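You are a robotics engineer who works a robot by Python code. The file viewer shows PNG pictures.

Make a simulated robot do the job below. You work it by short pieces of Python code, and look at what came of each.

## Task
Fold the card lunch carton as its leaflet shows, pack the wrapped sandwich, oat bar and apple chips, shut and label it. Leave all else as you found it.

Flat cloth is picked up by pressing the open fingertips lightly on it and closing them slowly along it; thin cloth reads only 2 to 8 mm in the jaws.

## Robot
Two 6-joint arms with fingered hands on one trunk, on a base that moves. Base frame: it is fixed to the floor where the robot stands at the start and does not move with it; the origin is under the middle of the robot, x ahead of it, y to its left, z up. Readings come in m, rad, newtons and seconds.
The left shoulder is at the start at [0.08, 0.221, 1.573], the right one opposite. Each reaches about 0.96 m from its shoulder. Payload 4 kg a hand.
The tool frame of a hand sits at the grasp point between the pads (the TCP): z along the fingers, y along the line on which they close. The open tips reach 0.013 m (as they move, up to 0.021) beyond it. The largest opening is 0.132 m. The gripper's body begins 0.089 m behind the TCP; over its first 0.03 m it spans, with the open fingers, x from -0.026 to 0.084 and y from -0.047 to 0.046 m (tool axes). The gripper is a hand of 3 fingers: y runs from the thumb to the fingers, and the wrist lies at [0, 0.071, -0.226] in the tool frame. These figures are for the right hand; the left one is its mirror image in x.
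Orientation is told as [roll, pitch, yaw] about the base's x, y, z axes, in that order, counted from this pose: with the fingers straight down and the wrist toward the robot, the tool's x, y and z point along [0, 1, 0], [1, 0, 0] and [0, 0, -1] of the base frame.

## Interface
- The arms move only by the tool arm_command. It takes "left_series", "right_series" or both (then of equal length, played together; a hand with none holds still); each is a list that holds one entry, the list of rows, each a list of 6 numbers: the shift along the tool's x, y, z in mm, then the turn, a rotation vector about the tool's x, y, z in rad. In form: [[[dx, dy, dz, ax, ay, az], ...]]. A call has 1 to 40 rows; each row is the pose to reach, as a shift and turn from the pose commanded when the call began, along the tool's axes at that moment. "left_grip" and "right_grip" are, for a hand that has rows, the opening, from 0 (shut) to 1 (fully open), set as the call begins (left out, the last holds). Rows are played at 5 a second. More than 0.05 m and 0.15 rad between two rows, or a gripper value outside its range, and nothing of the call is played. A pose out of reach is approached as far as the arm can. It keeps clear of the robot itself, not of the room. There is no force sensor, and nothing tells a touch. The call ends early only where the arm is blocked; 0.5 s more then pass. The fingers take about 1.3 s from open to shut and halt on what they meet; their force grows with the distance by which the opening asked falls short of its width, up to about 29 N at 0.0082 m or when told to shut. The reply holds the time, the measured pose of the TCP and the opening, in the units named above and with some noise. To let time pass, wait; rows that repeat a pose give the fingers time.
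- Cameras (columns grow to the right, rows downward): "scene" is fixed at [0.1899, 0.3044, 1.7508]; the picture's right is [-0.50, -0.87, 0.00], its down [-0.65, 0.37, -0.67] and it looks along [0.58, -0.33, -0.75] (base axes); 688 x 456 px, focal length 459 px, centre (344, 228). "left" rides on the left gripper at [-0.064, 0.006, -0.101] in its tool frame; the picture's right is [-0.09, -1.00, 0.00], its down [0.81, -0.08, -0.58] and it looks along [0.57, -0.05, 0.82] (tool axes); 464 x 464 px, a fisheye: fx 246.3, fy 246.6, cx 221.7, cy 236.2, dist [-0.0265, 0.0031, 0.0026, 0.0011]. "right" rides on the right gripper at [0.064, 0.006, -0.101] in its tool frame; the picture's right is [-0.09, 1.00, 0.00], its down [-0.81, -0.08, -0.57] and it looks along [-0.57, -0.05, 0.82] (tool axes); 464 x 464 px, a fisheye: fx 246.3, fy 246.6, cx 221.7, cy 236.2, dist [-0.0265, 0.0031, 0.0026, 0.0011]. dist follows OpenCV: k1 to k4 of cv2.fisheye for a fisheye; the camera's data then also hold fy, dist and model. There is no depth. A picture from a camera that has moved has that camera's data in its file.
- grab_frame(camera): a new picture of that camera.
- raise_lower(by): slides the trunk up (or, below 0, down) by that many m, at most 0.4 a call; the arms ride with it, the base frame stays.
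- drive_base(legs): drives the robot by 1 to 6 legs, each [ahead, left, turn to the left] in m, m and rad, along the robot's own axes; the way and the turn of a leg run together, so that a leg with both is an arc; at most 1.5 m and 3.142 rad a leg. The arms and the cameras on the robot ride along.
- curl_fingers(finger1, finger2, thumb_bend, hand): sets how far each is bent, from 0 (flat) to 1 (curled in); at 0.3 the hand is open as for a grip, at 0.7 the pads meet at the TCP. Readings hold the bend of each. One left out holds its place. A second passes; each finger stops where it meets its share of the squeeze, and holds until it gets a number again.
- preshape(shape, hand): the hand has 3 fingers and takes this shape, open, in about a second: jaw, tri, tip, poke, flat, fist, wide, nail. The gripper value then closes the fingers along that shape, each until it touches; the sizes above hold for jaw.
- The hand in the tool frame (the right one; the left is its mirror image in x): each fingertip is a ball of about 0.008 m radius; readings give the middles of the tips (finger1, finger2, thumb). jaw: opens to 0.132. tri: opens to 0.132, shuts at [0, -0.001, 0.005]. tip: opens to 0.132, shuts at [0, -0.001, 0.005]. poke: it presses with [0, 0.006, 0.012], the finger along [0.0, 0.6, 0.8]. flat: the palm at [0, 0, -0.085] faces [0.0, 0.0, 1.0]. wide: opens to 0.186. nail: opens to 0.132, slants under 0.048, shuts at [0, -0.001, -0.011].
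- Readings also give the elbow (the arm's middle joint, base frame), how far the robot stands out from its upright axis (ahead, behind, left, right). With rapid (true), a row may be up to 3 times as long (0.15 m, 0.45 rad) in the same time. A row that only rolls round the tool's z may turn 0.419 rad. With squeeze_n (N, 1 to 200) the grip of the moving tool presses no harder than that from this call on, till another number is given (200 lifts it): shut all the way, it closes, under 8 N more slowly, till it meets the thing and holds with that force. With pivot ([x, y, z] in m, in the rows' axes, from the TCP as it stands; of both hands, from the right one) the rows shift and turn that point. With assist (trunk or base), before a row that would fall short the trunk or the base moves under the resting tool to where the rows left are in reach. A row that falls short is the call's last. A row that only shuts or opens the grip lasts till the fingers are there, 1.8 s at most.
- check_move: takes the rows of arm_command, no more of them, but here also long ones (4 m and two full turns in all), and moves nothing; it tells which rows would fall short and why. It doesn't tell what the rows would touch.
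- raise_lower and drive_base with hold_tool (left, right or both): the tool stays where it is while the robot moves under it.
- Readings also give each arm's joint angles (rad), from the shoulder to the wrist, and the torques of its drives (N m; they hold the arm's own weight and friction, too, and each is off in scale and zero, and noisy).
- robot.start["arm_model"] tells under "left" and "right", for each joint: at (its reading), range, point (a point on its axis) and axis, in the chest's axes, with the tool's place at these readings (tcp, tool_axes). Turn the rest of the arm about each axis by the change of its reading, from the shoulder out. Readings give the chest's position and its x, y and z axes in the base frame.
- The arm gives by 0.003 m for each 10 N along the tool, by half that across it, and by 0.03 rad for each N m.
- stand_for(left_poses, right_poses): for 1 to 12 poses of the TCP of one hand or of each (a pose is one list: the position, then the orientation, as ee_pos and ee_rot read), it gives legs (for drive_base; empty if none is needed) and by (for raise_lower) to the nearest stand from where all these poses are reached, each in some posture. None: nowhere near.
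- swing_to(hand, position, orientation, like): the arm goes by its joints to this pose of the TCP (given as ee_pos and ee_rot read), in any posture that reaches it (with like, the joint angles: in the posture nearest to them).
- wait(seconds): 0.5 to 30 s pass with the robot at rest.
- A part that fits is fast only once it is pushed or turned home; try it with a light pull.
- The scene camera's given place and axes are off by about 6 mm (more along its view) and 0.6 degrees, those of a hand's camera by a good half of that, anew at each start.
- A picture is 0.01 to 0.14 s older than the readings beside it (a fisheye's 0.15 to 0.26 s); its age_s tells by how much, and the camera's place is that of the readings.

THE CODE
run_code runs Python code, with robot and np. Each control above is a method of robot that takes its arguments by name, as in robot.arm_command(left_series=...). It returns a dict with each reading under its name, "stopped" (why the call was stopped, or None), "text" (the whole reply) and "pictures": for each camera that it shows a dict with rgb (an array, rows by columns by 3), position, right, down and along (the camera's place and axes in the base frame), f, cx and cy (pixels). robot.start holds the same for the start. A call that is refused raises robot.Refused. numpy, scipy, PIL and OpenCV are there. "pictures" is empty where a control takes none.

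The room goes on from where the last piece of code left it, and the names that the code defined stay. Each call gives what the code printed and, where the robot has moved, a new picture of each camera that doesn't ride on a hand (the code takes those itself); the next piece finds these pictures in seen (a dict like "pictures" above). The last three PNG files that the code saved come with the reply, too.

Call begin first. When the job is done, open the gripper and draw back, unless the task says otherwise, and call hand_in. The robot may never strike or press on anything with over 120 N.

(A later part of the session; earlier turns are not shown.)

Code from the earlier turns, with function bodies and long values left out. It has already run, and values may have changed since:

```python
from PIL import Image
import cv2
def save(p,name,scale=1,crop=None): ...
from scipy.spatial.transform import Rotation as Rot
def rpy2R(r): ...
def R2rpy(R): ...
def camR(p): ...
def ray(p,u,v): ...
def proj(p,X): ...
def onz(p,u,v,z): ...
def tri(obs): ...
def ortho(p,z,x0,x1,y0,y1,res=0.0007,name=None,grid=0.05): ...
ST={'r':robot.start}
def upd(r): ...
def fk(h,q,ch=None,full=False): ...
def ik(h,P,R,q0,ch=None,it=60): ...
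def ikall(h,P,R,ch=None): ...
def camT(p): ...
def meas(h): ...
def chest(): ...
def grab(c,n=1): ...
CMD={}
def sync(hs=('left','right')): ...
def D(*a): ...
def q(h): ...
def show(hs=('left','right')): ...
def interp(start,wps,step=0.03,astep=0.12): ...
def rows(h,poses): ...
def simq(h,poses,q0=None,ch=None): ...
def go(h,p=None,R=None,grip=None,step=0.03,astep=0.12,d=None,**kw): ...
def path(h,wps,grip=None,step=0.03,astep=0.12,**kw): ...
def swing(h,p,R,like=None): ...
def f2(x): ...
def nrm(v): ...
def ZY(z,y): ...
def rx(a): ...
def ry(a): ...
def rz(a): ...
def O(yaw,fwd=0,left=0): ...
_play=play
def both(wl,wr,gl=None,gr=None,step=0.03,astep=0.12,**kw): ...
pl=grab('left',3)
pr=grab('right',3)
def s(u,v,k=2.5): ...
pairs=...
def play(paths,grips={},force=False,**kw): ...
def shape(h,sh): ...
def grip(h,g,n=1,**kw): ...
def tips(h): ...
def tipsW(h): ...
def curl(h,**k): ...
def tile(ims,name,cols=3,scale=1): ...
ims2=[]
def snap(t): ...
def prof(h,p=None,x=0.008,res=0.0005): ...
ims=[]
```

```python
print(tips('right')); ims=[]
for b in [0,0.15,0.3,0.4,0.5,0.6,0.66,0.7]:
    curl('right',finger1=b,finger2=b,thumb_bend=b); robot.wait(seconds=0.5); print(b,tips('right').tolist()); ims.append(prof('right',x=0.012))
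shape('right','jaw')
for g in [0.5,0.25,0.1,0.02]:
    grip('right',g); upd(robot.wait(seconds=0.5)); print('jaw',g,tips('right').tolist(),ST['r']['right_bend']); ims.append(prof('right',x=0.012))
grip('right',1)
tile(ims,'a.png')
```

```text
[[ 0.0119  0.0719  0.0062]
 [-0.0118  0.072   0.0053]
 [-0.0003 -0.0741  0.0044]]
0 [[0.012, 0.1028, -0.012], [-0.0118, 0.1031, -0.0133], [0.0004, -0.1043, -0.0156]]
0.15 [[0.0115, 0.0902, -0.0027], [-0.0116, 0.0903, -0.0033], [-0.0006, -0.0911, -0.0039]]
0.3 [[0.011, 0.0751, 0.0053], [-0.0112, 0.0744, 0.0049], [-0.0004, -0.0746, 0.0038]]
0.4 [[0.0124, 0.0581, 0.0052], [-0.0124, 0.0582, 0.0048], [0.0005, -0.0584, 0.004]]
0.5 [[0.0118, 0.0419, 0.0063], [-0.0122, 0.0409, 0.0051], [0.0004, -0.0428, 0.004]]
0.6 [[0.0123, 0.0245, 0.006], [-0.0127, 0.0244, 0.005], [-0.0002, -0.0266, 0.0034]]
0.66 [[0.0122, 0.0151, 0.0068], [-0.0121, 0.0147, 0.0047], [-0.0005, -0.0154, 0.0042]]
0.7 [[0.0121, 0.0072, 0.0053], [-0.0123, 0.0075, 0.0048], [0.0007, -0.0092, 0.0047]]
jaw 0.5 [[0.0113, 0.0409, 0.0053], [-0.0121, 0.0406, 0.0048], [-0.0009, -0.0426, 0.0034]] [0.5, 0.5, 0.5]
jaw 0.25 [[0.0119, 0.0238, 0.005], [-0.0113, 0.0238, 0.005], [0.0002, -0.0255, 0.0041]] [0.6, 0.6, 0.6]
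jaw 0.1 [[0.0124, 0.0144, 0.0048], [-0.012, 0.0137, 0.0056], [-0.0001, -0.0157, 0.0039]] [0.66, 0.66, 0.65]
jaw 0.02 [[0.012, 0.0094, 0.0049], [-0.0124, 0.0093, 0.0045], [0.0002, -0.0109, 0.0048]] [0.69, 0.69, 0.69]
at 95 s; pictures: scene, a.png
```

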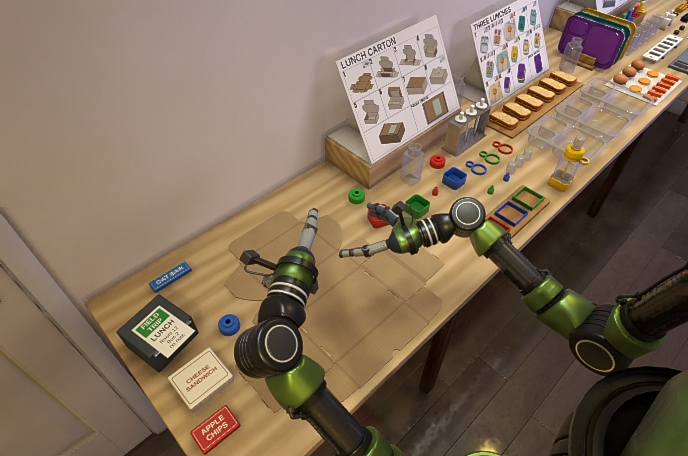

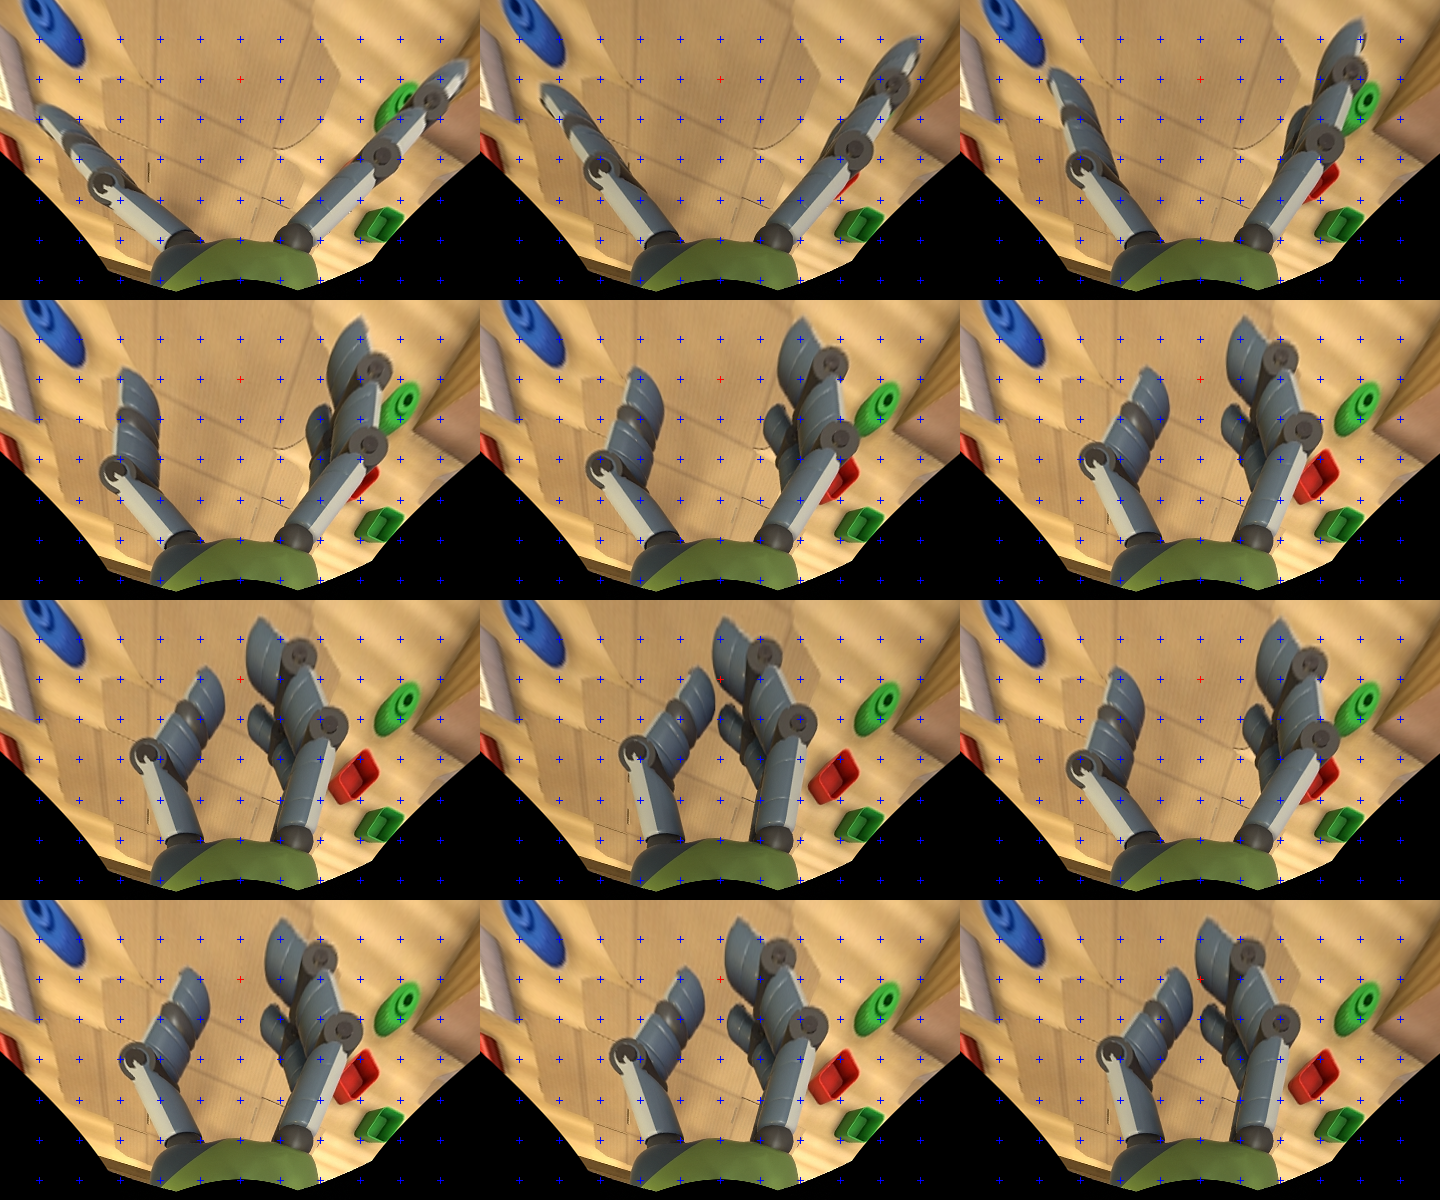

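```python
VIEWS=[]
def view(h):
    upd(robot.wait(seconds=0.6)); p=grab(h,3); VIEWS.append((h,p,meas(h))); return p
shape('left','wide');shape('right','wide')
def tryp(h,wps):
    Q,e=simq(h,interp(CMD[h],wps)); return round(e,4),Q[-1].round(2)
park={'left':([0.62,0.22,1.0],O(90,50)),'right':([0.62,-0.54,1.0],O(-90,50))}
both([park['left']],[([0.72,-0.25,0.96],O(-90,50))])
for h,s_ in (('right',-1),('left',1)):
    c=-0.162
    for p_,R_ in [([0.72,c+s_*0.06,0.95],O(s_*90,45)),([0.80,c+s_*0.02,0.92],O(s_*90,55)),([0.66,c+s_*0.10,0.90],O(s_*90,30,-s_*25)),([0.68,c+s_*0.0,0.95],O(s_*140,20,s_*10)),([0.72,c+s_*0.04,1.0],O(s_*45,45,-s_*10)),([0.60,c+s_*0.1,0.93],O(s_*90,75))]:
        t=tryp(h,[(p_,R_)])
        if t[0]<0.002: go(h,p_,R_,quiet=True); view(h)
        else: print('skip',h,p_,t)
    go(h,*park[h])
SC=grab('scene',8)
tile([v[1]['rgb'] for v in VIEWS],'a.png',4,0.7)
```

```text
left p [0.6206 0.2191 0.9982] rpy [-49.9  -0.1  90.1] err mm [ 0.6 -0.9 -1.8] w 0.1858 q [ 0.68  0.05  0.    2.08  1.09 -1.78  1.02]
right p [ 0.7177 -0.2478  0.9598] rpy [ 50.   -0.4 -90. ] err mm [-2.3  2.2 -0.2] w 0.1828 q [-0.17  0.07  0.    1.93  0.63 -1.14  1.4 ]
right p [ 0.6183 -0.5382  1.0024] rpy [ 50.1  -0.2 -90. ] err mm [-1.7  1.8  2.4] w 0.1828 q [ 0.67  0.04  0.    2.1   1.09 -1.78  1.02]
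left p [0.6185 0.2211 0.9991] rpy [-50.1   0.2  90.2] err mm [-1.5  1.1 -0.9] w 0.1858 q [ 0.68  0.05  0.    2.08  1.1  -1.79  1.02]
at 139 s; pictures: scene, a.png
```

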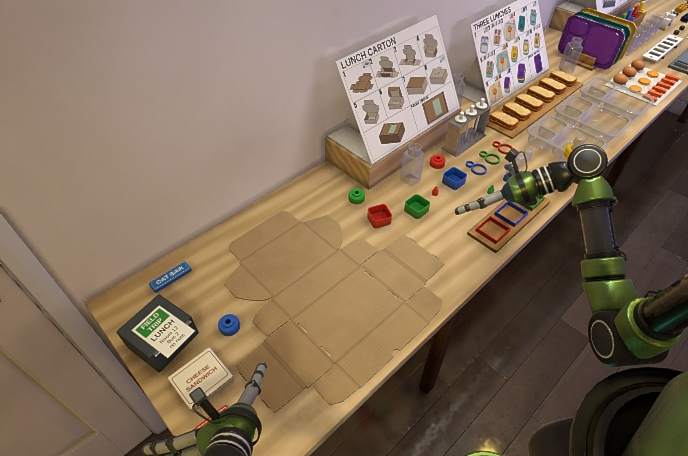

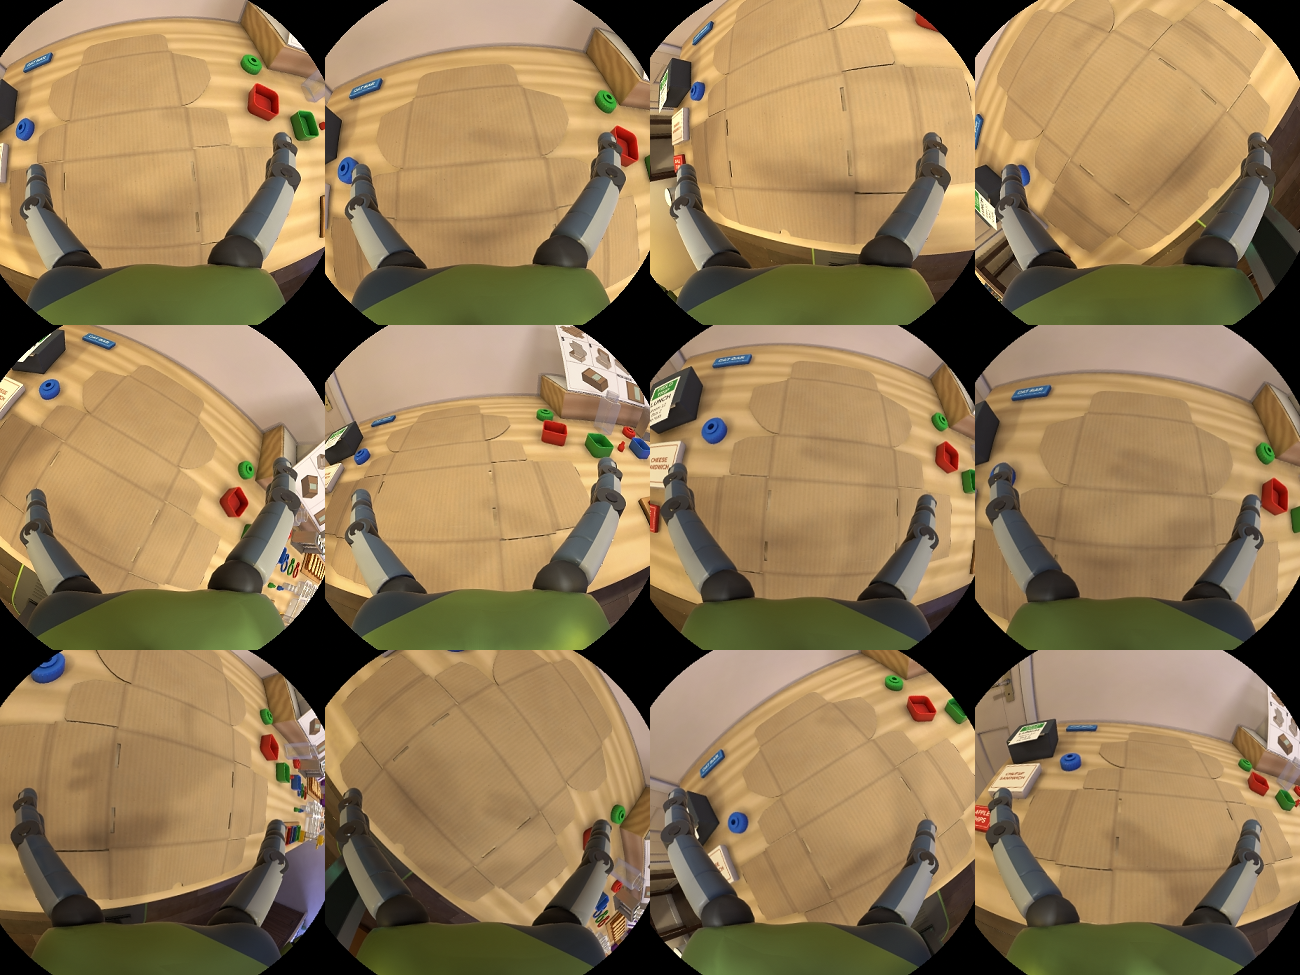

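```python
from scipy.optimize import least_squares
def patch(p,c,z,r,res=0.0007):
    n=int(r/res); a=np.arange(-n,n+1)*res
    X,Y=np.meshgrid(c[0]-a,c[1]-a,indexing='ij'); uv=proj(p,np.stack([X,Y,np.full_like(X,z)],-1)).astype(np.float32)
    im=cv2.remap(p['rgb'],uv[...,0],uv[...,1],cv2.INTER_CUBIC).astype(np.float32)
    H,W=p['rgb'].shape[:2]
    ok=(uv[...,0].min()>2 and uv[...,1].min()>2 and uv[...,0].max()<W-3 and uv[...,1].max()<H-3)
    good=((im[...,0]>im[...,2]*1.2)&(im[...,0]>im[...,1])&(im[...,0]>70)).mean()>0.96
    g=np.log(im.mean(-1)+5); g=cv2.GaussianBlur(g,(0,0),2)-cv2.GaussianBlur(g,(0,0),8)
    return g,ok and good
def adj(p,x):
    p=dict(p); Rc=camR(p); p['position']=p['position']+Rc@x[:3]; Rn=Rc@Rot.from_rotvec(x[3:6]).as_matrix()
    p['right'],p['down'],p['along']=Rn.T; return p
cy=-0.162
FP=[(0.757,0.114),(0.604,0.114),(0.835,0.11),(0.98,0.104),(0.757,0.19),(0.604,0.19),(0.755,0.272),(0.61,0.272),(0.725,0.109),(0.64,0.109),(0.955,0.172),(1.04,0.095),(0.82,0.18),(0.545,0.18)]
FP=[(a,cy+s_*b) for a,b in FP for s_ in (1,-1)]
allv=[(h,p) for h,p,_ in VIEWS]+[('scene',SC)]
CAL={'left':np.zeros(6),'right':np.zeros(6),'scene':np.zeros(6)}; Z0=0.801
for itr in range(2):
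    obs=[]
    for j,c in enumerate(FP):
        cand=[]
        for i,(h,p) in enumerate(allv):
            pa=adj(p,CAL[h]); g,ok=patch(pa,c,Z0,0.018)
            if ok: 
                dv=pa['position']-np.r_[c,Z0]; cand.append((np.linalg.norm(dv)**2/dv[2],i,g))
        if len(cand)<3: continue
        cand.sort(key=lambda t:t[0]); ref=cand[min(1,len(cand)-1)][2]
        for _,i,_g in cand:
            h,p=allv[i]; pa=adj(p,CAL[h]); g,_ok=patch(pa,c,Z0,0.032 if itr==0 else 0.024)
            m=cv2.matchTemplate(g,ref,cv2.TM_CCOEFF_NORMED); a,b=np.unravel_index(m.argmax(),m.shape)
            if m.max()<0.6 or a in(0,m.shape[0]-1) or b in (0,m.shape[1]-1): continue
            n=(m.shape[0]-1)/2
            uv=proj(pa,[c[0]-(a-n)*0.0007,c[1]-(b-n)*0.0007,Z0]); obs.append((j,i,uv))
    def res(x):
        cal={'left':x[0:6],'right':x[6:12],'scene':x[12:18]}; z=x[18]; Pp=x[19:].reshape(-1,2)
        ps=[adj(p,cal[h]) for h,p in allv]
        r=[proj(ps[i],[*Pp[j],z])-uv for j,i,uv in obs]
        pri=np.r_[x[0:3]/.0035,x[3:6]/.006,x[6:9]/.0035,x[9:12]/.006,x[12:15]/.008,x[15:18]/.01,(Pp-np.array(FP)).ravel()/0.05]*0.6
        return np.r_[np.ravel(r),pri]
    so=least_squares(res,np.r_[CAL['left'],CAL['right'],CAL['scene'],Z0,np.ravel(FP)],loss='soft_l1',f_scale=0.7,max_nfev=25)
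    x=so.x; CAL={'left':x[0:6],'right':x[6:12],'scene':x[12:18]}; Z0=x[18]
    print(len(obs),np.median(abs(so.fun[:2*len(obs)])),CAL,Z0)
```

```text
230 0.31628854615145485 {'left': array([-0.0017, -0.0009, -0.0085,  0.0018, -0.0008,  0.0048]), 'right': array([ 0.0022,  0.0027, -0.0076, -0.0019,  0.0034,  0.0055]), 'scene': array([-0.001 , -0.0051, -0.0072,  0.0052, -0.0002,  0.0001])} 0.8032027361142658
213 0.31415560575729273 {'left': array([-0.0014, -0.0007, -0.0082,  0.0029, -0.0013,  0.0041]), 'right': array([ 0.0019,  0.0032, -0.0075, -0.0006,  0.0038,  0.0048]), 'scene': array([ 0.0012, -0.0043, -0.0058,  0.006 , -0.0024, -0.0004])} 0.803398505751295
at 139 s; pictures: none, as the robot has not moved
```

```python
def grab(c,n=1):
    im=[robot.grab_frame(camera=c)['pictures'][c] for i in range(n)]
    p=dict(im[-1]); p['rgb']=np.mean([i['rgb'] for i in im],axis=0).astype(np.uint8); return adj(camT(p),CAL[c])
SCc=adj(SC,CAL['scene'])
st=[];ws=[]
for h,p in allv[:-1]:
    pa=adj(p,CAL[h]); im=ortho(pa,Z0,0.49,1.07,-0.46,0.14,0.0005,None,0).astype(np.float32)
    ok=((im[...,0]>im[...,2]*1.15)&(im[...,0]>im[...,1])&(im[...,0]>40)).astype(np.uint8)
    ok=cv2.erode(cv2.morphologyEx(ok,cv2.MORPH_CLOSE,np.ones((7,7))),np.ones((25,25)))
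    xs=np.arange(1.07,0.49,-0.0005); ys=np.arange(0.14,-0.46,-0.0005); X,Y=np.meshgrid(xs,ys,indexing='ij')
    d2=(X-pa['position'][0])**2+(Y-pa['position'][1])**2+(Z0-pa['position'][2])**2
    w=cv2.GaussianBlur(ok.astype(np.float32),(0,0),4)*(abs(Z0-pa['position'][2])/d2**1.5)**2+1e-6
    st.append(im*w[...,None]);ws.append(w)
im=(np.sum(st,0)/np.sum(ws,0)[...,None]); im=np.clip((im-im.mean())*1.6+140,0,255).astype(np.uint8).copy()
for x in np.arange(0.5,1.07,0.05):
    r=int(round((1.07-x)/0.0005)); cv2.putText(im,'%.2f'%x,(0,r),0,0.45,(0,0,255),1)
    for y in np.arange(-0.45,0.14,0.05): cv2.drawMarker(im,(int(round((0.14-y)/0.0005)),r),(0,0,255),cv2.MARKER_CROSS,7,1)
for y in np.arange(-0.45,0.14,0.05): cv2.putText(im,'%.2f'%y,(int((0.14-y)/0.0005)-15,12),0,0.45,(0,0,255),1)
Image.fromarray(im).save('a.png')
```

```text
at 139 s; pictures: a.png
```

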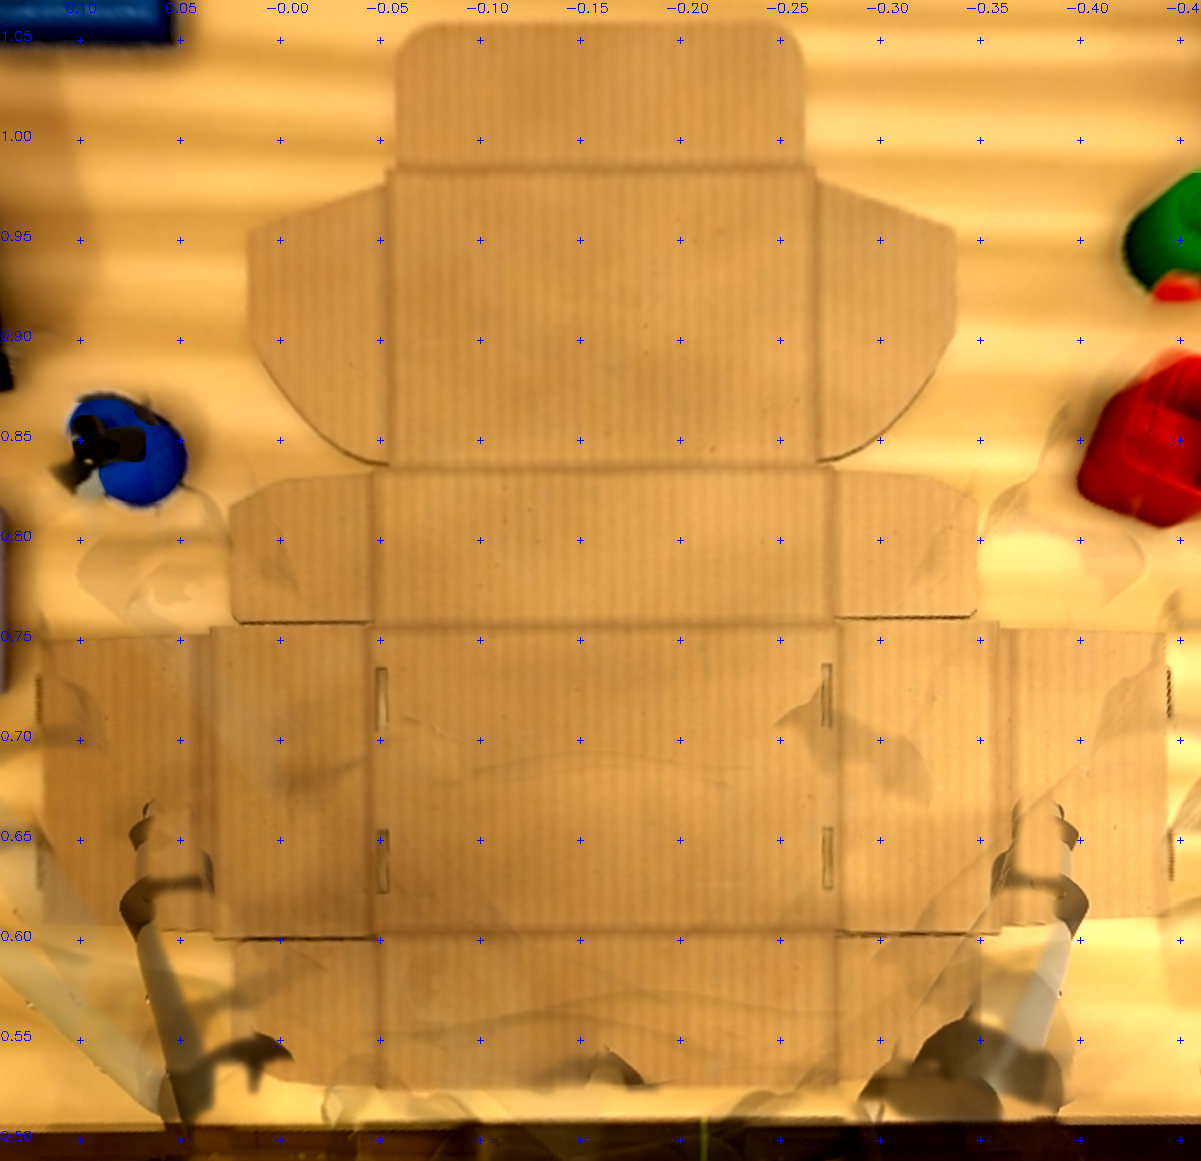

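```python
A_,B_=0.0765,0.1178
K=dict(x=0.6805,y=-0.1623,z=0.803,yaw=0.3,F=0,B=0,eFL=0,eFR=0,eBL=0,eBR=0,SL=0,SR=0,aL=0,aR=0,bL=0,bR=0,L=0,dL=0,dR=0,T=0,pitch=0,roll=0)
def hinge(pt,ax,deg):
    R=Rot.from_rotvec(np.array(ax,float)*np.radians(deg)).as_matrix(); M=np.eye(4); M[:3,:3]=R; M[:3,3]=np.array(pt)-R@np.array(pt); return M
def frames(k):
    W=np.eye(4); W[:3,:3]=rz(k['yaw'])@ry(k['pitch'])@rx(k['roll']); W[:3,3]=[k['x'],k['y'],k['z']]
    f={'base':W}
    f['F']=W@hinge([-A_,0,0],[0,1,0],k['F']); f['B']=W@hinge([A_,0,0],[0,-1,0],k['B'])
    f['L']=f['B']@hinge([A_+.0795,0,0],[0,-1,0],k['L']); f['T']=f['L']@hinge([A_+.229,0,0],[0,-1,0],k['T'])
    for n,s_ in (('L',1),('R',-1)):
        f['eF'+n]=f['F']@hinge([0,s_*.1145,0],[s_,0,0],k['eF'+n]); f['eB'+n]=f['B']@hinge([0,s_*.1145,0],[s_,0,0],k['eB'+n])
        f['S'+n]=W@hinge([0,s_*B_,0],[s_,0,0],k['S'+n]); f['a'+n]=f['S'+n]@hinge([0,s_*(B_+.0775),0],[s_,0,0],k['a'+n]); f['b'+n]=f['a'+n]@hinge([0,s_*(B_+.0855),0],[s_,0,0],k['b'+n])
        f['d'+n]=f['L']@hinge([0,s_*.1065,0],[s_,0,0],k['d'+n])
    return f
POLY={'base':[(-A_,-B_),(-A_,B_),(A_,B_),(A_,-B_)],'F':[(-A_,-.1145),(-A_,.1145),(-A_-.077,.1145),(-A_-.077,-.1145)],'B':[(A_,-.1145),(A_,.1145),(A_+.0795,.1145),(A_+.0795,-.1145)],
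'L':[(A_+.0795,-.1065),(A_+.0795,.1065),(A_+.229,.1065),(A_+.229,-.1065)],'T':[(A_+.229,-.102),(A_+.229,.102),(A_+.285,.102),(A_+.297,.097),(A_+.302,.085),(A_+.302,-.085),(A_+.297,-.097),(A_+.285,-.102)]}
for n,s_ in (('L',1),('R',-1)):
    ear=[(A_+.003,.1145),(A_+.003,.186),(A_+.061,.186),(A_+.074,.161),(A_+.077,.1145)]
    POLY['eF'+n]=[(-a,s_*b) for a,b in ear]; POLY['eB'+n]=[(a,s_*b) for a,b in ear]
    POLY['S'+n]=[(-.078,s_*B_),(.078,s_*B_),(.078,s_*(B_+.0775)),(-.078,s_*(B_+.0775))]
    POLY['a'+n]=[(-.075,s_*(B_+.0775)),(.075,s_*(B_+.0775)),(.075,s_*(B_+.0855)),(-.075,s_*(B_+.0855))]
    POLY['b'+n]=[(-.075,s_*(B_+.0855)),(.075,s_*(B_+.0855)),(.0715,s_*(B_+.163)),(-.0715,s_*(B_+.163))]
    POLY['d'+n]=[(A_+a,s_*b) for a,b in [(.081,.1065),(.087,.126),(.105,.148),(.126,.165),(.148,.177),(.198,.177),(.224,.1065)]]
def pt(k,n,a,b,c=0): return (frames(k)[n]@np.array([a,b,c,1.]))[:3]
def polys(k):
    f=frames(k); return {n:(np.c_[np.array(P_),np.zeros(len(P_)),np.ones(len(P_))]@f[n].T)[:,:3] for n,P_ in POLY.items()}
def overlay(p,k=None,name=None,scale=2,crop=None,only=None):
    im=cv2.resize(p['rgb'],None,fx=scale,fy=scale,interpolation=cv2.INTER_CUBIC)
    if k:
      for n,V in polys(k).items():
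        if only and n not in only: continue
        for a,b in zip(V,np.roll(V,-1,0)):
            m=max(2,int(np.linalg.norm(a-b)/0.006)); uv=(proj(p,np.linspace(a,b,m))+.5)*scale-.5
            for u in uv: cv2.circle(im,(int(u[0]*8),int(u[1]*8)),8,(0,60,255),-1,cv2.LINE_AA,3)
    if crop: im=im[int(crop[1]*scale):int(crop[3]*scale),int(crop[0]*scale):int(crop[2]*scale)]
    if name: Image.fromarray(im).save(name)
    return im
BT=[0,.15,.3,.4,.5,.6,.66,.7]
KN=np.array([(.067,-.05),(.063,-.046),(.059,-.043),(.06,-.043),(.056,-.04),(.05,-.037),(.044,-.035),(.039,-.034)])
TP=np.array([(.103,-.013),(.0905,-.003),(.0745,.0045),(.058,.0047),(.042,.0048),(.0255,.0048),(.015,.005),(.008,.005)])
def tipT(b,thumb=False,x=0):
    return np.array([x,(-1 if thumb else 1)*np.interp(b,BT,TP[:,0]),np.interp(b,BT,TP[:,1])])
def g2b(g): return 0.7-0.4*g
def spheres(h,P,R,bf=.3,bt=None):
    bt=bf if bt is None else bt; sg=1 if h=='right' else -1; S=[];N=[]
    for nm,x,sy,b in (('f1',.012,1,bf),('f2',-.012,1,bf),('th',0,-1,bt)):
        kn=np.array([x*sg,sy*np.interp(b,BT,KN[:,0]),np.interp(b,BT,KN[:,1])]); tp=tipT(b,sy<0,x*sg); ba=np.array([x*sg,sy*.03,-.085])
        for t in np.linspace(0,1,6): S.append([*(ba+(kn-ba)*t),.0105]);N.append(nm+'p')
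        for t in np.linspace(0.2,1,6): S.append([*(kn+(tp-kn)*t),.008 if t>.9 else .009]);N.append(nm+('tip' if t>.9 else 'd'))
    for y in (-.02,0,.02): S.append([0,y,-.113,.029]);N.append('palm')
    for t in (0,.33,.66): S.append([0,.01+.061*t,-.14-.086*t,.038]);N.append('neck')
    S.append([0,.071,-.226,.058]);N.append('wrist'); S.append([.068*sg,.006,-.107,.02]);N.append('cam')
    S=np.array(S); S[:,:3]=S[:,:3]@R.T+P; return S,N
def polydist(X,V):
    n=nrm(np.sum(np.cross(V-V[0],np.roll(V,-1,0)-V[0]),0)); d=np.full(len(X),1e9); ins=np.ones(len(X),bool)
    for a,b in zip(V,np.roll(V,-1,0)):
        t=np.clip((X-a)@(b-a)/((b-a)@(b-a)),0,1); d=np.minimum(d,np.linalg.norm(X-a-t[:,None]*(b-a),axis=1)); ins&=(np.cross(b-a,X-a)@n>=0)
    return np.where(ins,abs((X-V[0])@n),d)
def clear(h,P,R,k,bf=.3,bt=None,thr=0.006):
    S,N=spheres(h,P,R,bf,bt); out={}
    for n,V in polys(k).items():
        d=polydist(S[:,:3],V)-S[:,3]
        if d.min()<thr: out[n]=(N[d.argmin()],round(d.min()*1000))
    d=np.where(S[:,0]+S[:,3]>0.51,np.hypot(np.maximum(0.51-S[:,0],0),np.maximum(S[:,2]-0.801,0))-S[:,3],1)
    if d.min()<thr: out['table']=(N[d.argmin()],round(d.min()*1000))
    return out
def hh(l,r,bl=.3,br=.3):
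    a,Na=spheres('left',*l,bl);b,Nb=spheres('right',*r,br); d=np.linalg.norm(a[:,None,:3]-b[None,:,:3],axis=2)-a[:,None,3]-b[None,:,3]
    i,j=np.unravel_index(d.argmin(),d.shape); return round(d.min()*1000),Na[i],Nb[j]
def scene(k=None,name='s.png',crop=(150,150,480,456),scale=3.5,only=None):
    p=grab('scene',3); overlay(p,k,name,scale,crop,only); return p
shape('left','jaw'); shape('right','jaw')
RL=O(90,10)
print(tryp('left',[([0.73,-0.10,0.84],RL)]))
path('left',[([0.70,-0.02,0.93],O(90,25)),([0.73,-0.10,0.84],RL)],grip=0.5)
for z in [0.826,0.822,0.820,0.819,0.818,0.817,0.816,0.815]:
    go('left',[0.73,-0.10,z],quiet=True); print(z,meas('left')[0],tipsW('left')[:,2],tips('left')[:,1:].ravel(),np.array(ST['r']['left_joint torques']))
scene(K);
```

```text
(np.float64(0.0), array([-0.16,  0.45,  0.  ,  1.27,  0.66, -1.45,  1.68]))
left p [ 0.7296 -0.1004  0.8391] rpy [-10.   -0.1  90.1] err mm [-0.4 -0.4 -0.9] w 0.0649 q [-0.17  0.44  0.    1.3   0.66 -1.46  1.69]
0.826 [ 0.73   -0.1003  0.8254] [0.8219 0.8194 0.8218] [ 0.0415  0.0056  0.0403  0.004  -0.0418  0.0037] [ 0.37 15.71  0.37  6.49  0.71  0.57  0.03]
0.822 [ 0.7299 -0.0998  0.8217] [0.8182 0.8157 0.8182] [ 0.0415  0.0056  0.0403  0.004  -0.0418  0.0037] [ 0.8  15.85 -0.2   6.54  0.58  0.49 -0.06]
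0.82 [ 0.7302 -0.1013  0.8205] [0.8171 0.8146 0.8169] [ 0.0415  0.0056  0.0403  0.004  -0.0418  0.0037] [-0.5  14.88 -0.15  5.27  0.48  0.32  0.14]
0.819 [ 0.7303 -0.1013  0.8202] [0.8168 0.8144 0.8165] [ 0.0415  0.0056  0.0403  0.004  -0.0418  0.0037] [ 0.28 14.96 -0.04  5.08  0.46  0.46  0.07]
0.818 [ 0.7303 -0.1017  0.82  ] [0.8168 0.8134 0.8162] [ 0.0415  0.0056  0.0422  0.0048 -0.0418  0.0037] [-0.13 12.93  0.    4.32  0.42  0.36  0.1 ]
0.817 [ 0.7302 -0.1013  0.82  ] [0.8169 0.8132 0.8161] [ 0.0415  0.0056  0.0412  0.0052 -0.0418  0.0037] [ 0.08 11.99 -0.37  3.05  0.32  0.38  0.18]
0.816 [ 0.731  -0.101   0.8197] [0.8166 0.813  0.8157] [ 0.0415  0.0056  0.0412  0.0052 -0.0418  0.0037] [-0.25 11.99 -0.7   3.16  0.35  0.67  0.02]
0.815 [ 0.7302 -0.1008  0.82  ] [0.8172 0.814  0.8158] [ 0.0415  0.0056  0.042   0.0046 -0.0418  0.0037] [-0.17 11.   -0.61  2.52  0.38  0.55  0.01]
at 149 s; pictures: scene, s.png
```

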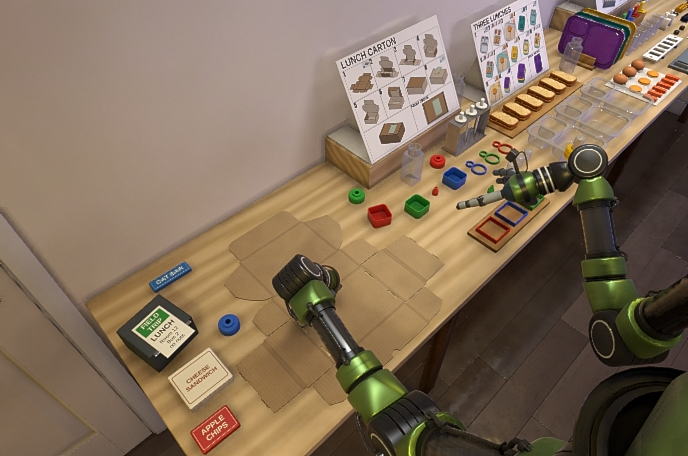

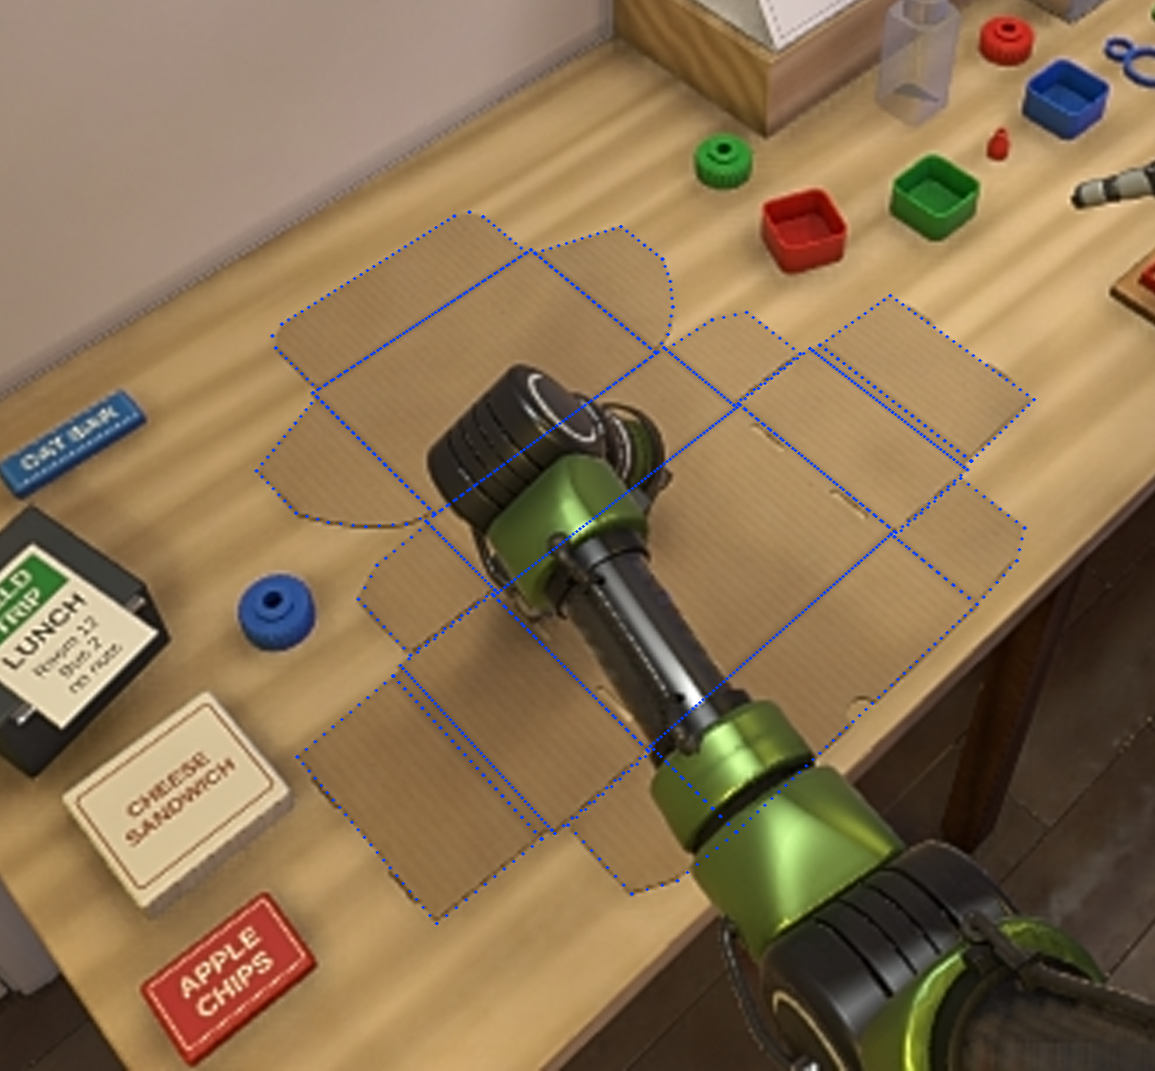

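```python
go('left',[0.73,-0.10,0.817],quiet=True)
def tcp_for(tip,R,loc): return np.array(tip,float)-R@loc
th=tipT(0.6,True)
for yaw,fw in [(0,45),(0,55),(-20,45),(20,45)]:
    R=rz(yaw)@O(0,fw)
    wps=[(tcp_for([0.53,-0.33,0.92],O(-45,55),th),O(-45,55)),(tcp_for([0.515,-0.22,0.83],R,th),R),(tcp_for([0.515,-0.22,0.81],R,th),R)]
    Q,e=simq('right',interp(CMD['right'],wps)); print(yaw,fw,e,Q[-1].round(2),Q[:,5].min(),hh(CMD['left'],wps[-1],.5,.6),clear('right',*wps[-1],K,.5,.6))
    P_=tcp_for([0.66,-0.22,0.85],R,th); print('   ',ik('right',P_,R,Q[-1]),hh(CMD['left'],(P_,R),.5,.5))
```

```text
0 45 1.2322633900594498e-05 [-0.55 -0.18  0.    2.   -0.05 -1.74  0.54] -1.8042109036431875 (157, 'palm', 'f1p') {'table': ('thtip', 1)}
    (array([-0.3803,  0.1799,  0.    ,  1.7144, -0.0329, -1.8152,  0.3691]), np.float64(8.84131477238126e-06)) (49, 'thp', 'f1tip')
0 55 1.2322633900594498e-05 [-0.63 -0.27  0.    2.02 -0.15 -1.53  0.61] -1.7845308953676222 (165, 'palm', 'f1d') {'table': ('thtip', 1)}
    (array([-0.4156,  0.0765,  0.    ,  1.785 , -0.104 , -1.6228,  0.3957]), np.float64(1.2960058595086028e-05)) (53, 'palm', 'f1d')
-20 45 2.4588695647428952e-05 [-0.63 -0.12  0.    1.94 -0.07 -1.77  0.96] -1.8316722718385936 (158, 'palm', 'f1p') {'table': ('thtip', 1)}
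    (array([-0.4415,  0.2273,  0.    ,  1.6511, -0.0634, -1.8184,  0.7712]), np.float64(8.750605878073704e-06)) (31, 'neck', 'cam')
20 45 1.2322633900594498e-05 [-0.45 -0.21  0.    2.02 -0.01 -1.73  0.1 ] -1.7893704930992902 (158, 'palm', 'f1p') {'table': ('thtip', 1)}
    (array([-0.3062,  0.1658,  0.    ,  1.7328,  0.0041, -1.8136, -0.0437]), np.float64(7.895163626698877e-06)) (37, 'thp', 'f1tip')
at 150 s; pictures: scene
```

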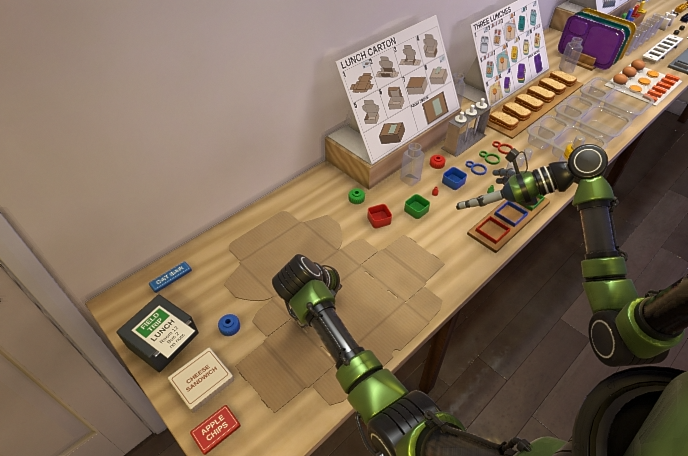

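```python
RR=O(0,45)
curl('right',finger1=0.45,finger2=0.45,thumb_bend=0.6)
path('right',[(tcp_for([0.53,-0.33,0.92],O(-45,55),th),O(-45,55)),(tcp_for([0.515,-0.22,0.83],RR,th),RR)])
print(tipsW('right'),ST['r']['right_bend'])
def touch(h,dirv,maxd,step=0.001,thr=0.0015):
    dirv=nrm(dirv); e0=(CMD[h][0]-meas(h)[0])@dirv; t0=np.array(ST['r'][h+'_joint torques']); n=0
    while n*step<maxd:
        go(h,d=dirv*step,quiet=True); n+=1; e=(CMD[h][0]-meas(h)[0])@dirv-e0
        if e>thr: break
    print('touch',h,'after',round(n*step,4),'lag',round(e,4),'tcp',meas(h)[0],'tips',tipsW(h).round(4).tolist(),'dtau',(np.array(ST['r'][h+'_joint torques'])-t0).round(1))
    return e>thr
go('right',d=[0,0,-0.008],step=0.005)
touch('right',[0,0,-1],0.02)
p=grab('right',2); overlay(p,None,'a.png',2.5);
```

```text
right p [ 0.5302 -0.2177  0.8505] rpy [ -0.6 -45.2   0.5] err mm [ 0.5  2.3 -0.9] w 0.0612 q [-0.57 -0.18  0.    2.06 -0.06 -1.81  0.55]
[[ 0.5693 -0.2055  0.8816]
 [ 0.569  -0.2288  0.8822]
 [ 0.5154 -0.2174  0.8298]] [0.45, 0.45, 0.6]
right p [ 0.5308 -0.2189  0.8434] rpy [ -0.6 -45.2   0.4] err mm [ 1.2  1.1 -0. ] w 0.0612 q [-0.56 -0.18  0.    2.04 -0.06 -1.78  0.55]
touch right after 0.015 lag 0.0021 tcp [ 0.529  -0.2174  0.8305] tips [[0.5682, -0.2053, 0.8616], [0.5679, -0.2286, 0.8621], [0.5142, -0.2171, 0.8098]] dtau [ 0.5 -2.2  0.3 -2.8  0.2 -0.8  0.1]
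at 165 s; pictures: scene, a.png
```

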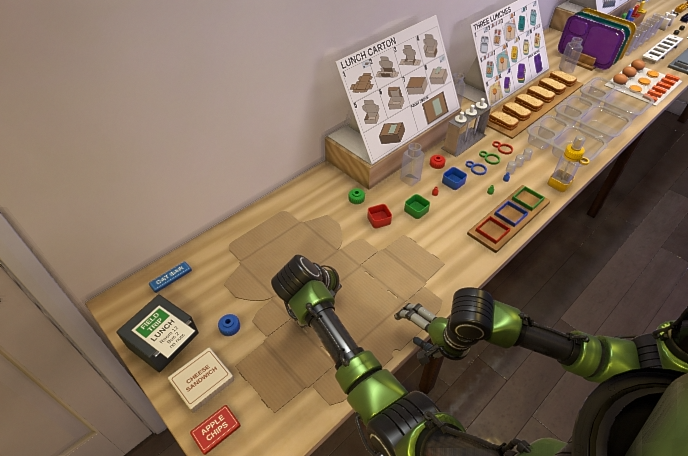

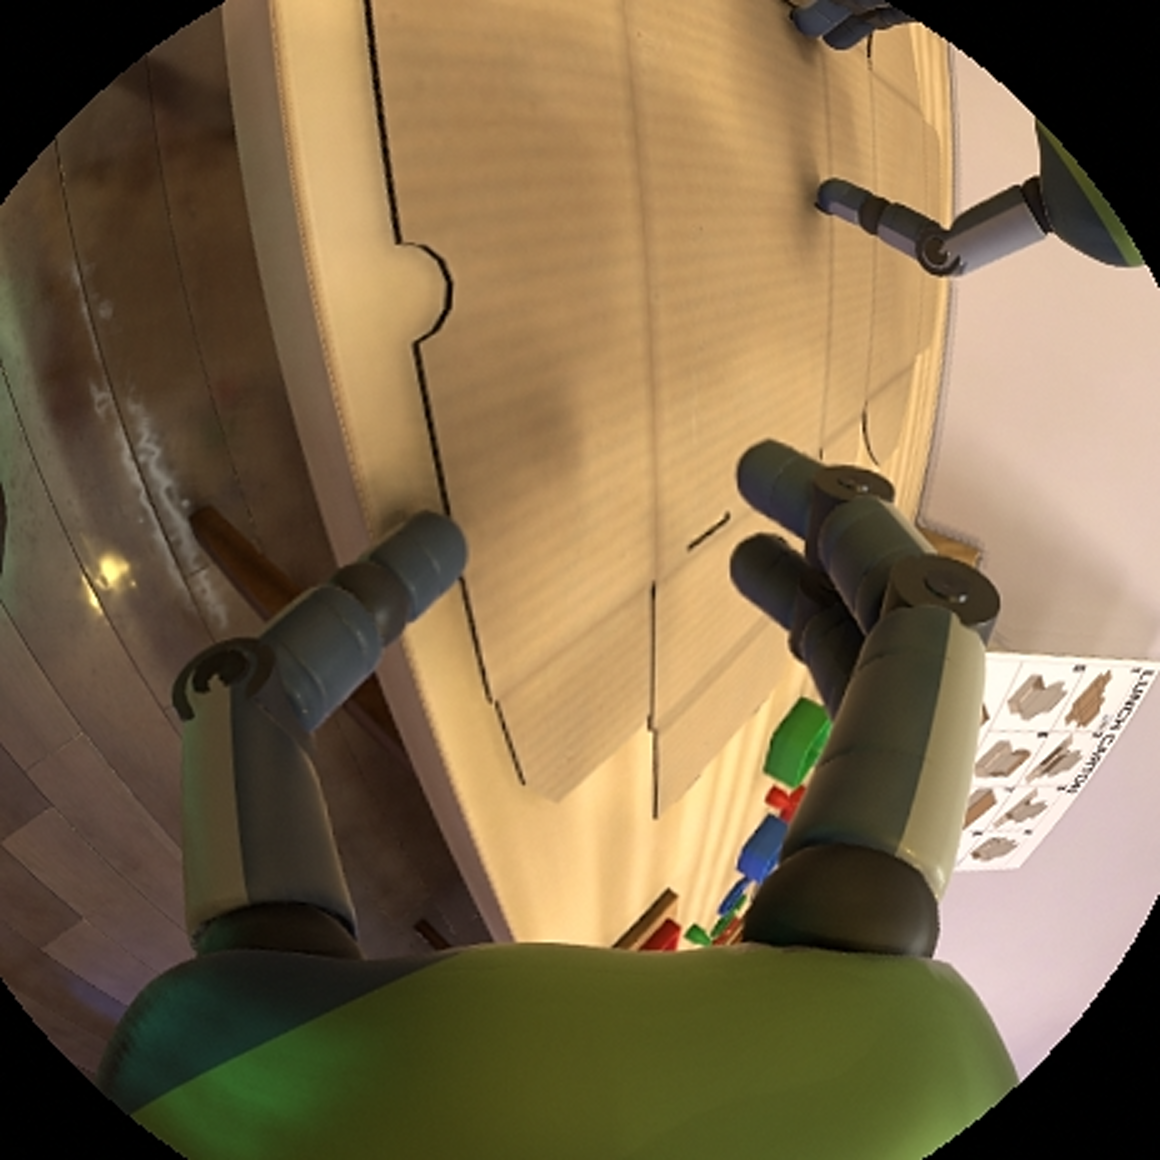

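```python
go('right',d=[0,0,0.0007],quiet=True)
ims=[]
def st(h): 
    print(h,'lag',((CMD[h][0]-meas(h)[0])*1000).round(1),'tips',tipsW(h).round(4).tolist(),'tau',np.array(ST['r'][h+'_joint torques']))
for i in range(6):
    go('right',d=[0.0025,0,0],quiet=True); st('right'); ims.append(grab('right')['rgb'][130:300,100:270])
tile(ims,'a.png',3,2.7)
```

```text
right lag [-0.  -2.1  0.6] tips [[0.5715, -0.206, 0.8594], [0.5712, -0.2293, 0.8599], [0.5143, -0.2182, 0.8083]] tau [-2.06  3.24 -4.22  6.21 -0.01 -0.06 -0.12]
right lag [ 0.8 -0.7  0.9] tips [[0.5732, -0.2073, 0.8591], [0.5728, -0.2306, 0.8596], [0.5167, -0.2188, 0.8079]] tau [-1.1   4.01 -4.14  6.08  0.   -0.12 -0.23]
right lag [ 1.  -0.4 -0.6] tips [[0.5755, -0.2076, 0.8605], [0.5752, -0.2309, 0.861], [0.5197, -0.22, 0.8089]] tau [-0.16  3.74 -4.    4.98 -0.29  0.09 -0.13]
right lag [2.8 0.2 0.5] tips [[0.5763, -0.2082, 0.8594], [0.576, -0.2315, 0.8599], [0.5205, -0.2206, 0.8078]] tau [-1.14  4.12 -4.2   4.67 -0.19  0.18 -0.24]
right lag [ 3.6 -2.2 -1. ] tips [[0.5781, -0.2057, 0.8607], [0.5778, -0.229, 0.8613], [0.5221, -0.2183, 0.8094]] tau [-0.68  5.92 -4.14  4.7  -0.28  0.83 -0.27]
right lag [ 2.8 -1.  -2.5] tips [[0.5815, -0.2069, 0.8621], [0.5812, -0.2302, 0.8627], [0.524, -0.2197, 0.81]] tau [-0.43  6.18 -4.13  5.3  -0.27  0.93 -0.28]
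at 170 s; pictures: scene, a.png
```

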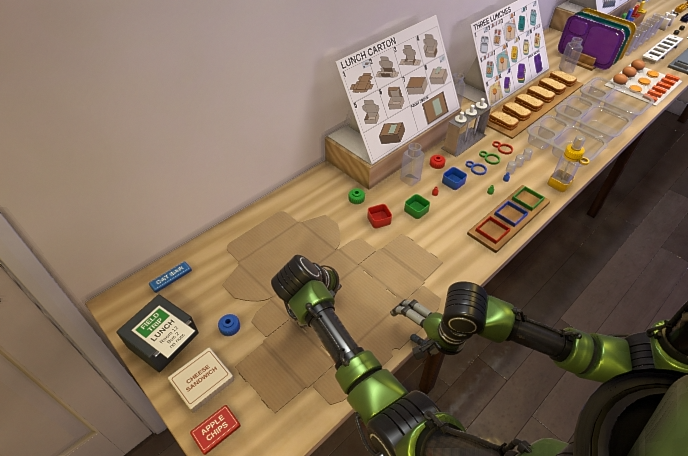

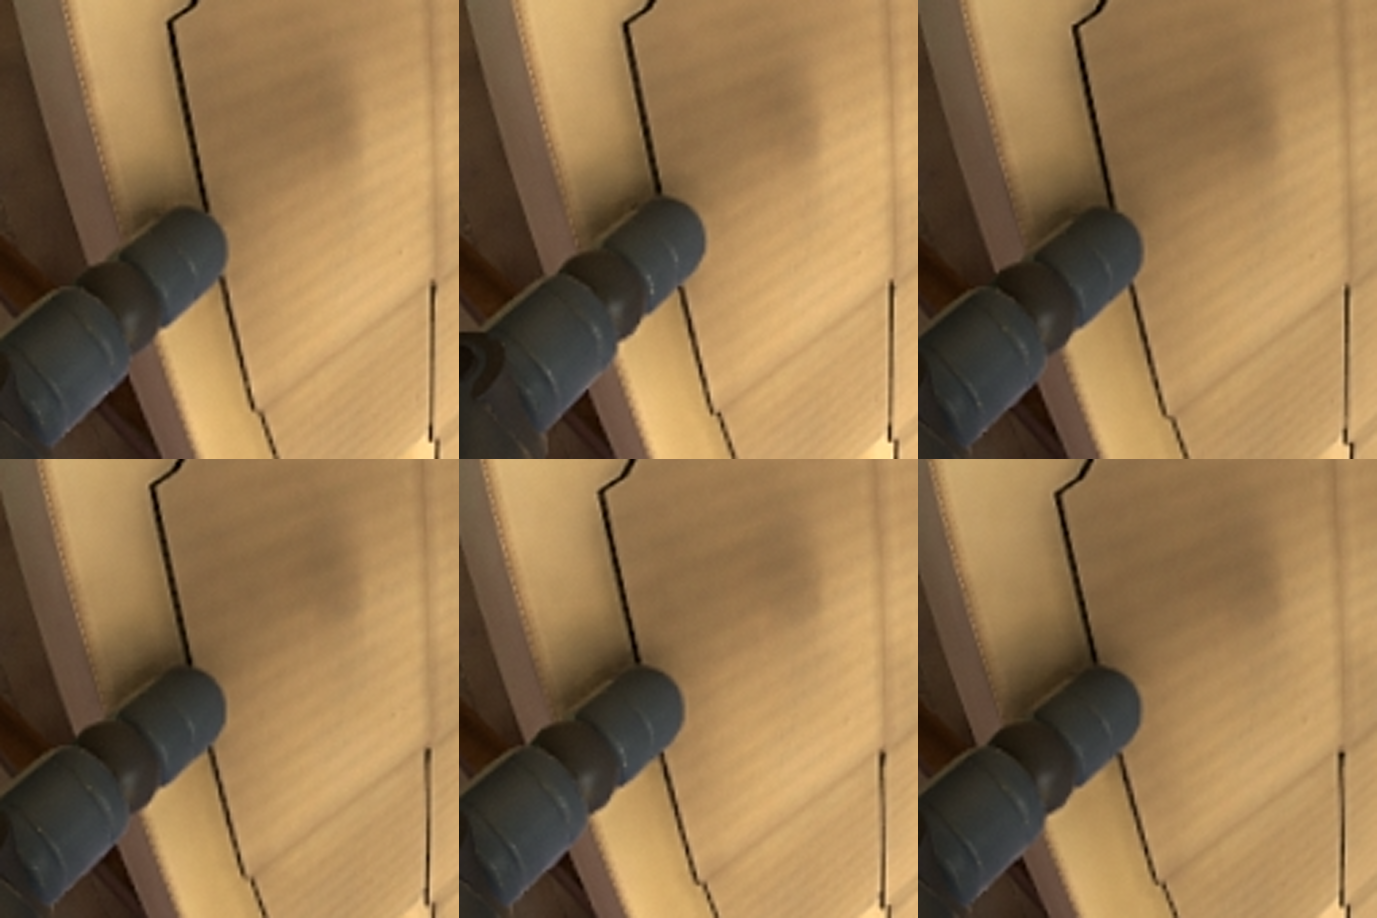

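```python
ims=[]
for i in range(3):
    go('right',d=[0.0003*(2*i+1)-0.0005,0,0.006],step=0.003,quiet=True); st('right'); ims.append(grab('right')['rgb'][60:340,80:300])
tile(ims,'a.png',3,2.1)
```

```text
right lag [ 1.4 -0.7  1.7] tips [[0.5825, -0.2072, 0.8641], [0.5822, -0.2305, 0.8647], [0.5239, -0.2195, 0.8095]] tau [-1.35  5.32 -4.34  7.19 -0.43  0.53 -0.19]
right lag [-0.6 -0.7  1.4] tips [[0.5847, -0.2073, 0.8707], [0.5844, -0.2306, 0.8712], [0.526, -0.2199, 0.8116]] tau [-1.54  5.92 -4.14  7.95 -0.23  0.18 -0.16]
right lag [ 0.7 -1.2  2.8] tips [[0.5844, -0.2067, 0.8753], [0.5841, -0.23, 0.8758], [0.5257, -0.2193, 0.8162]] tau [-1.1   6.18 -3.97  7.95 -0.22  0.1  -0.25]
at 174 s; pictures: scene, a.png
```

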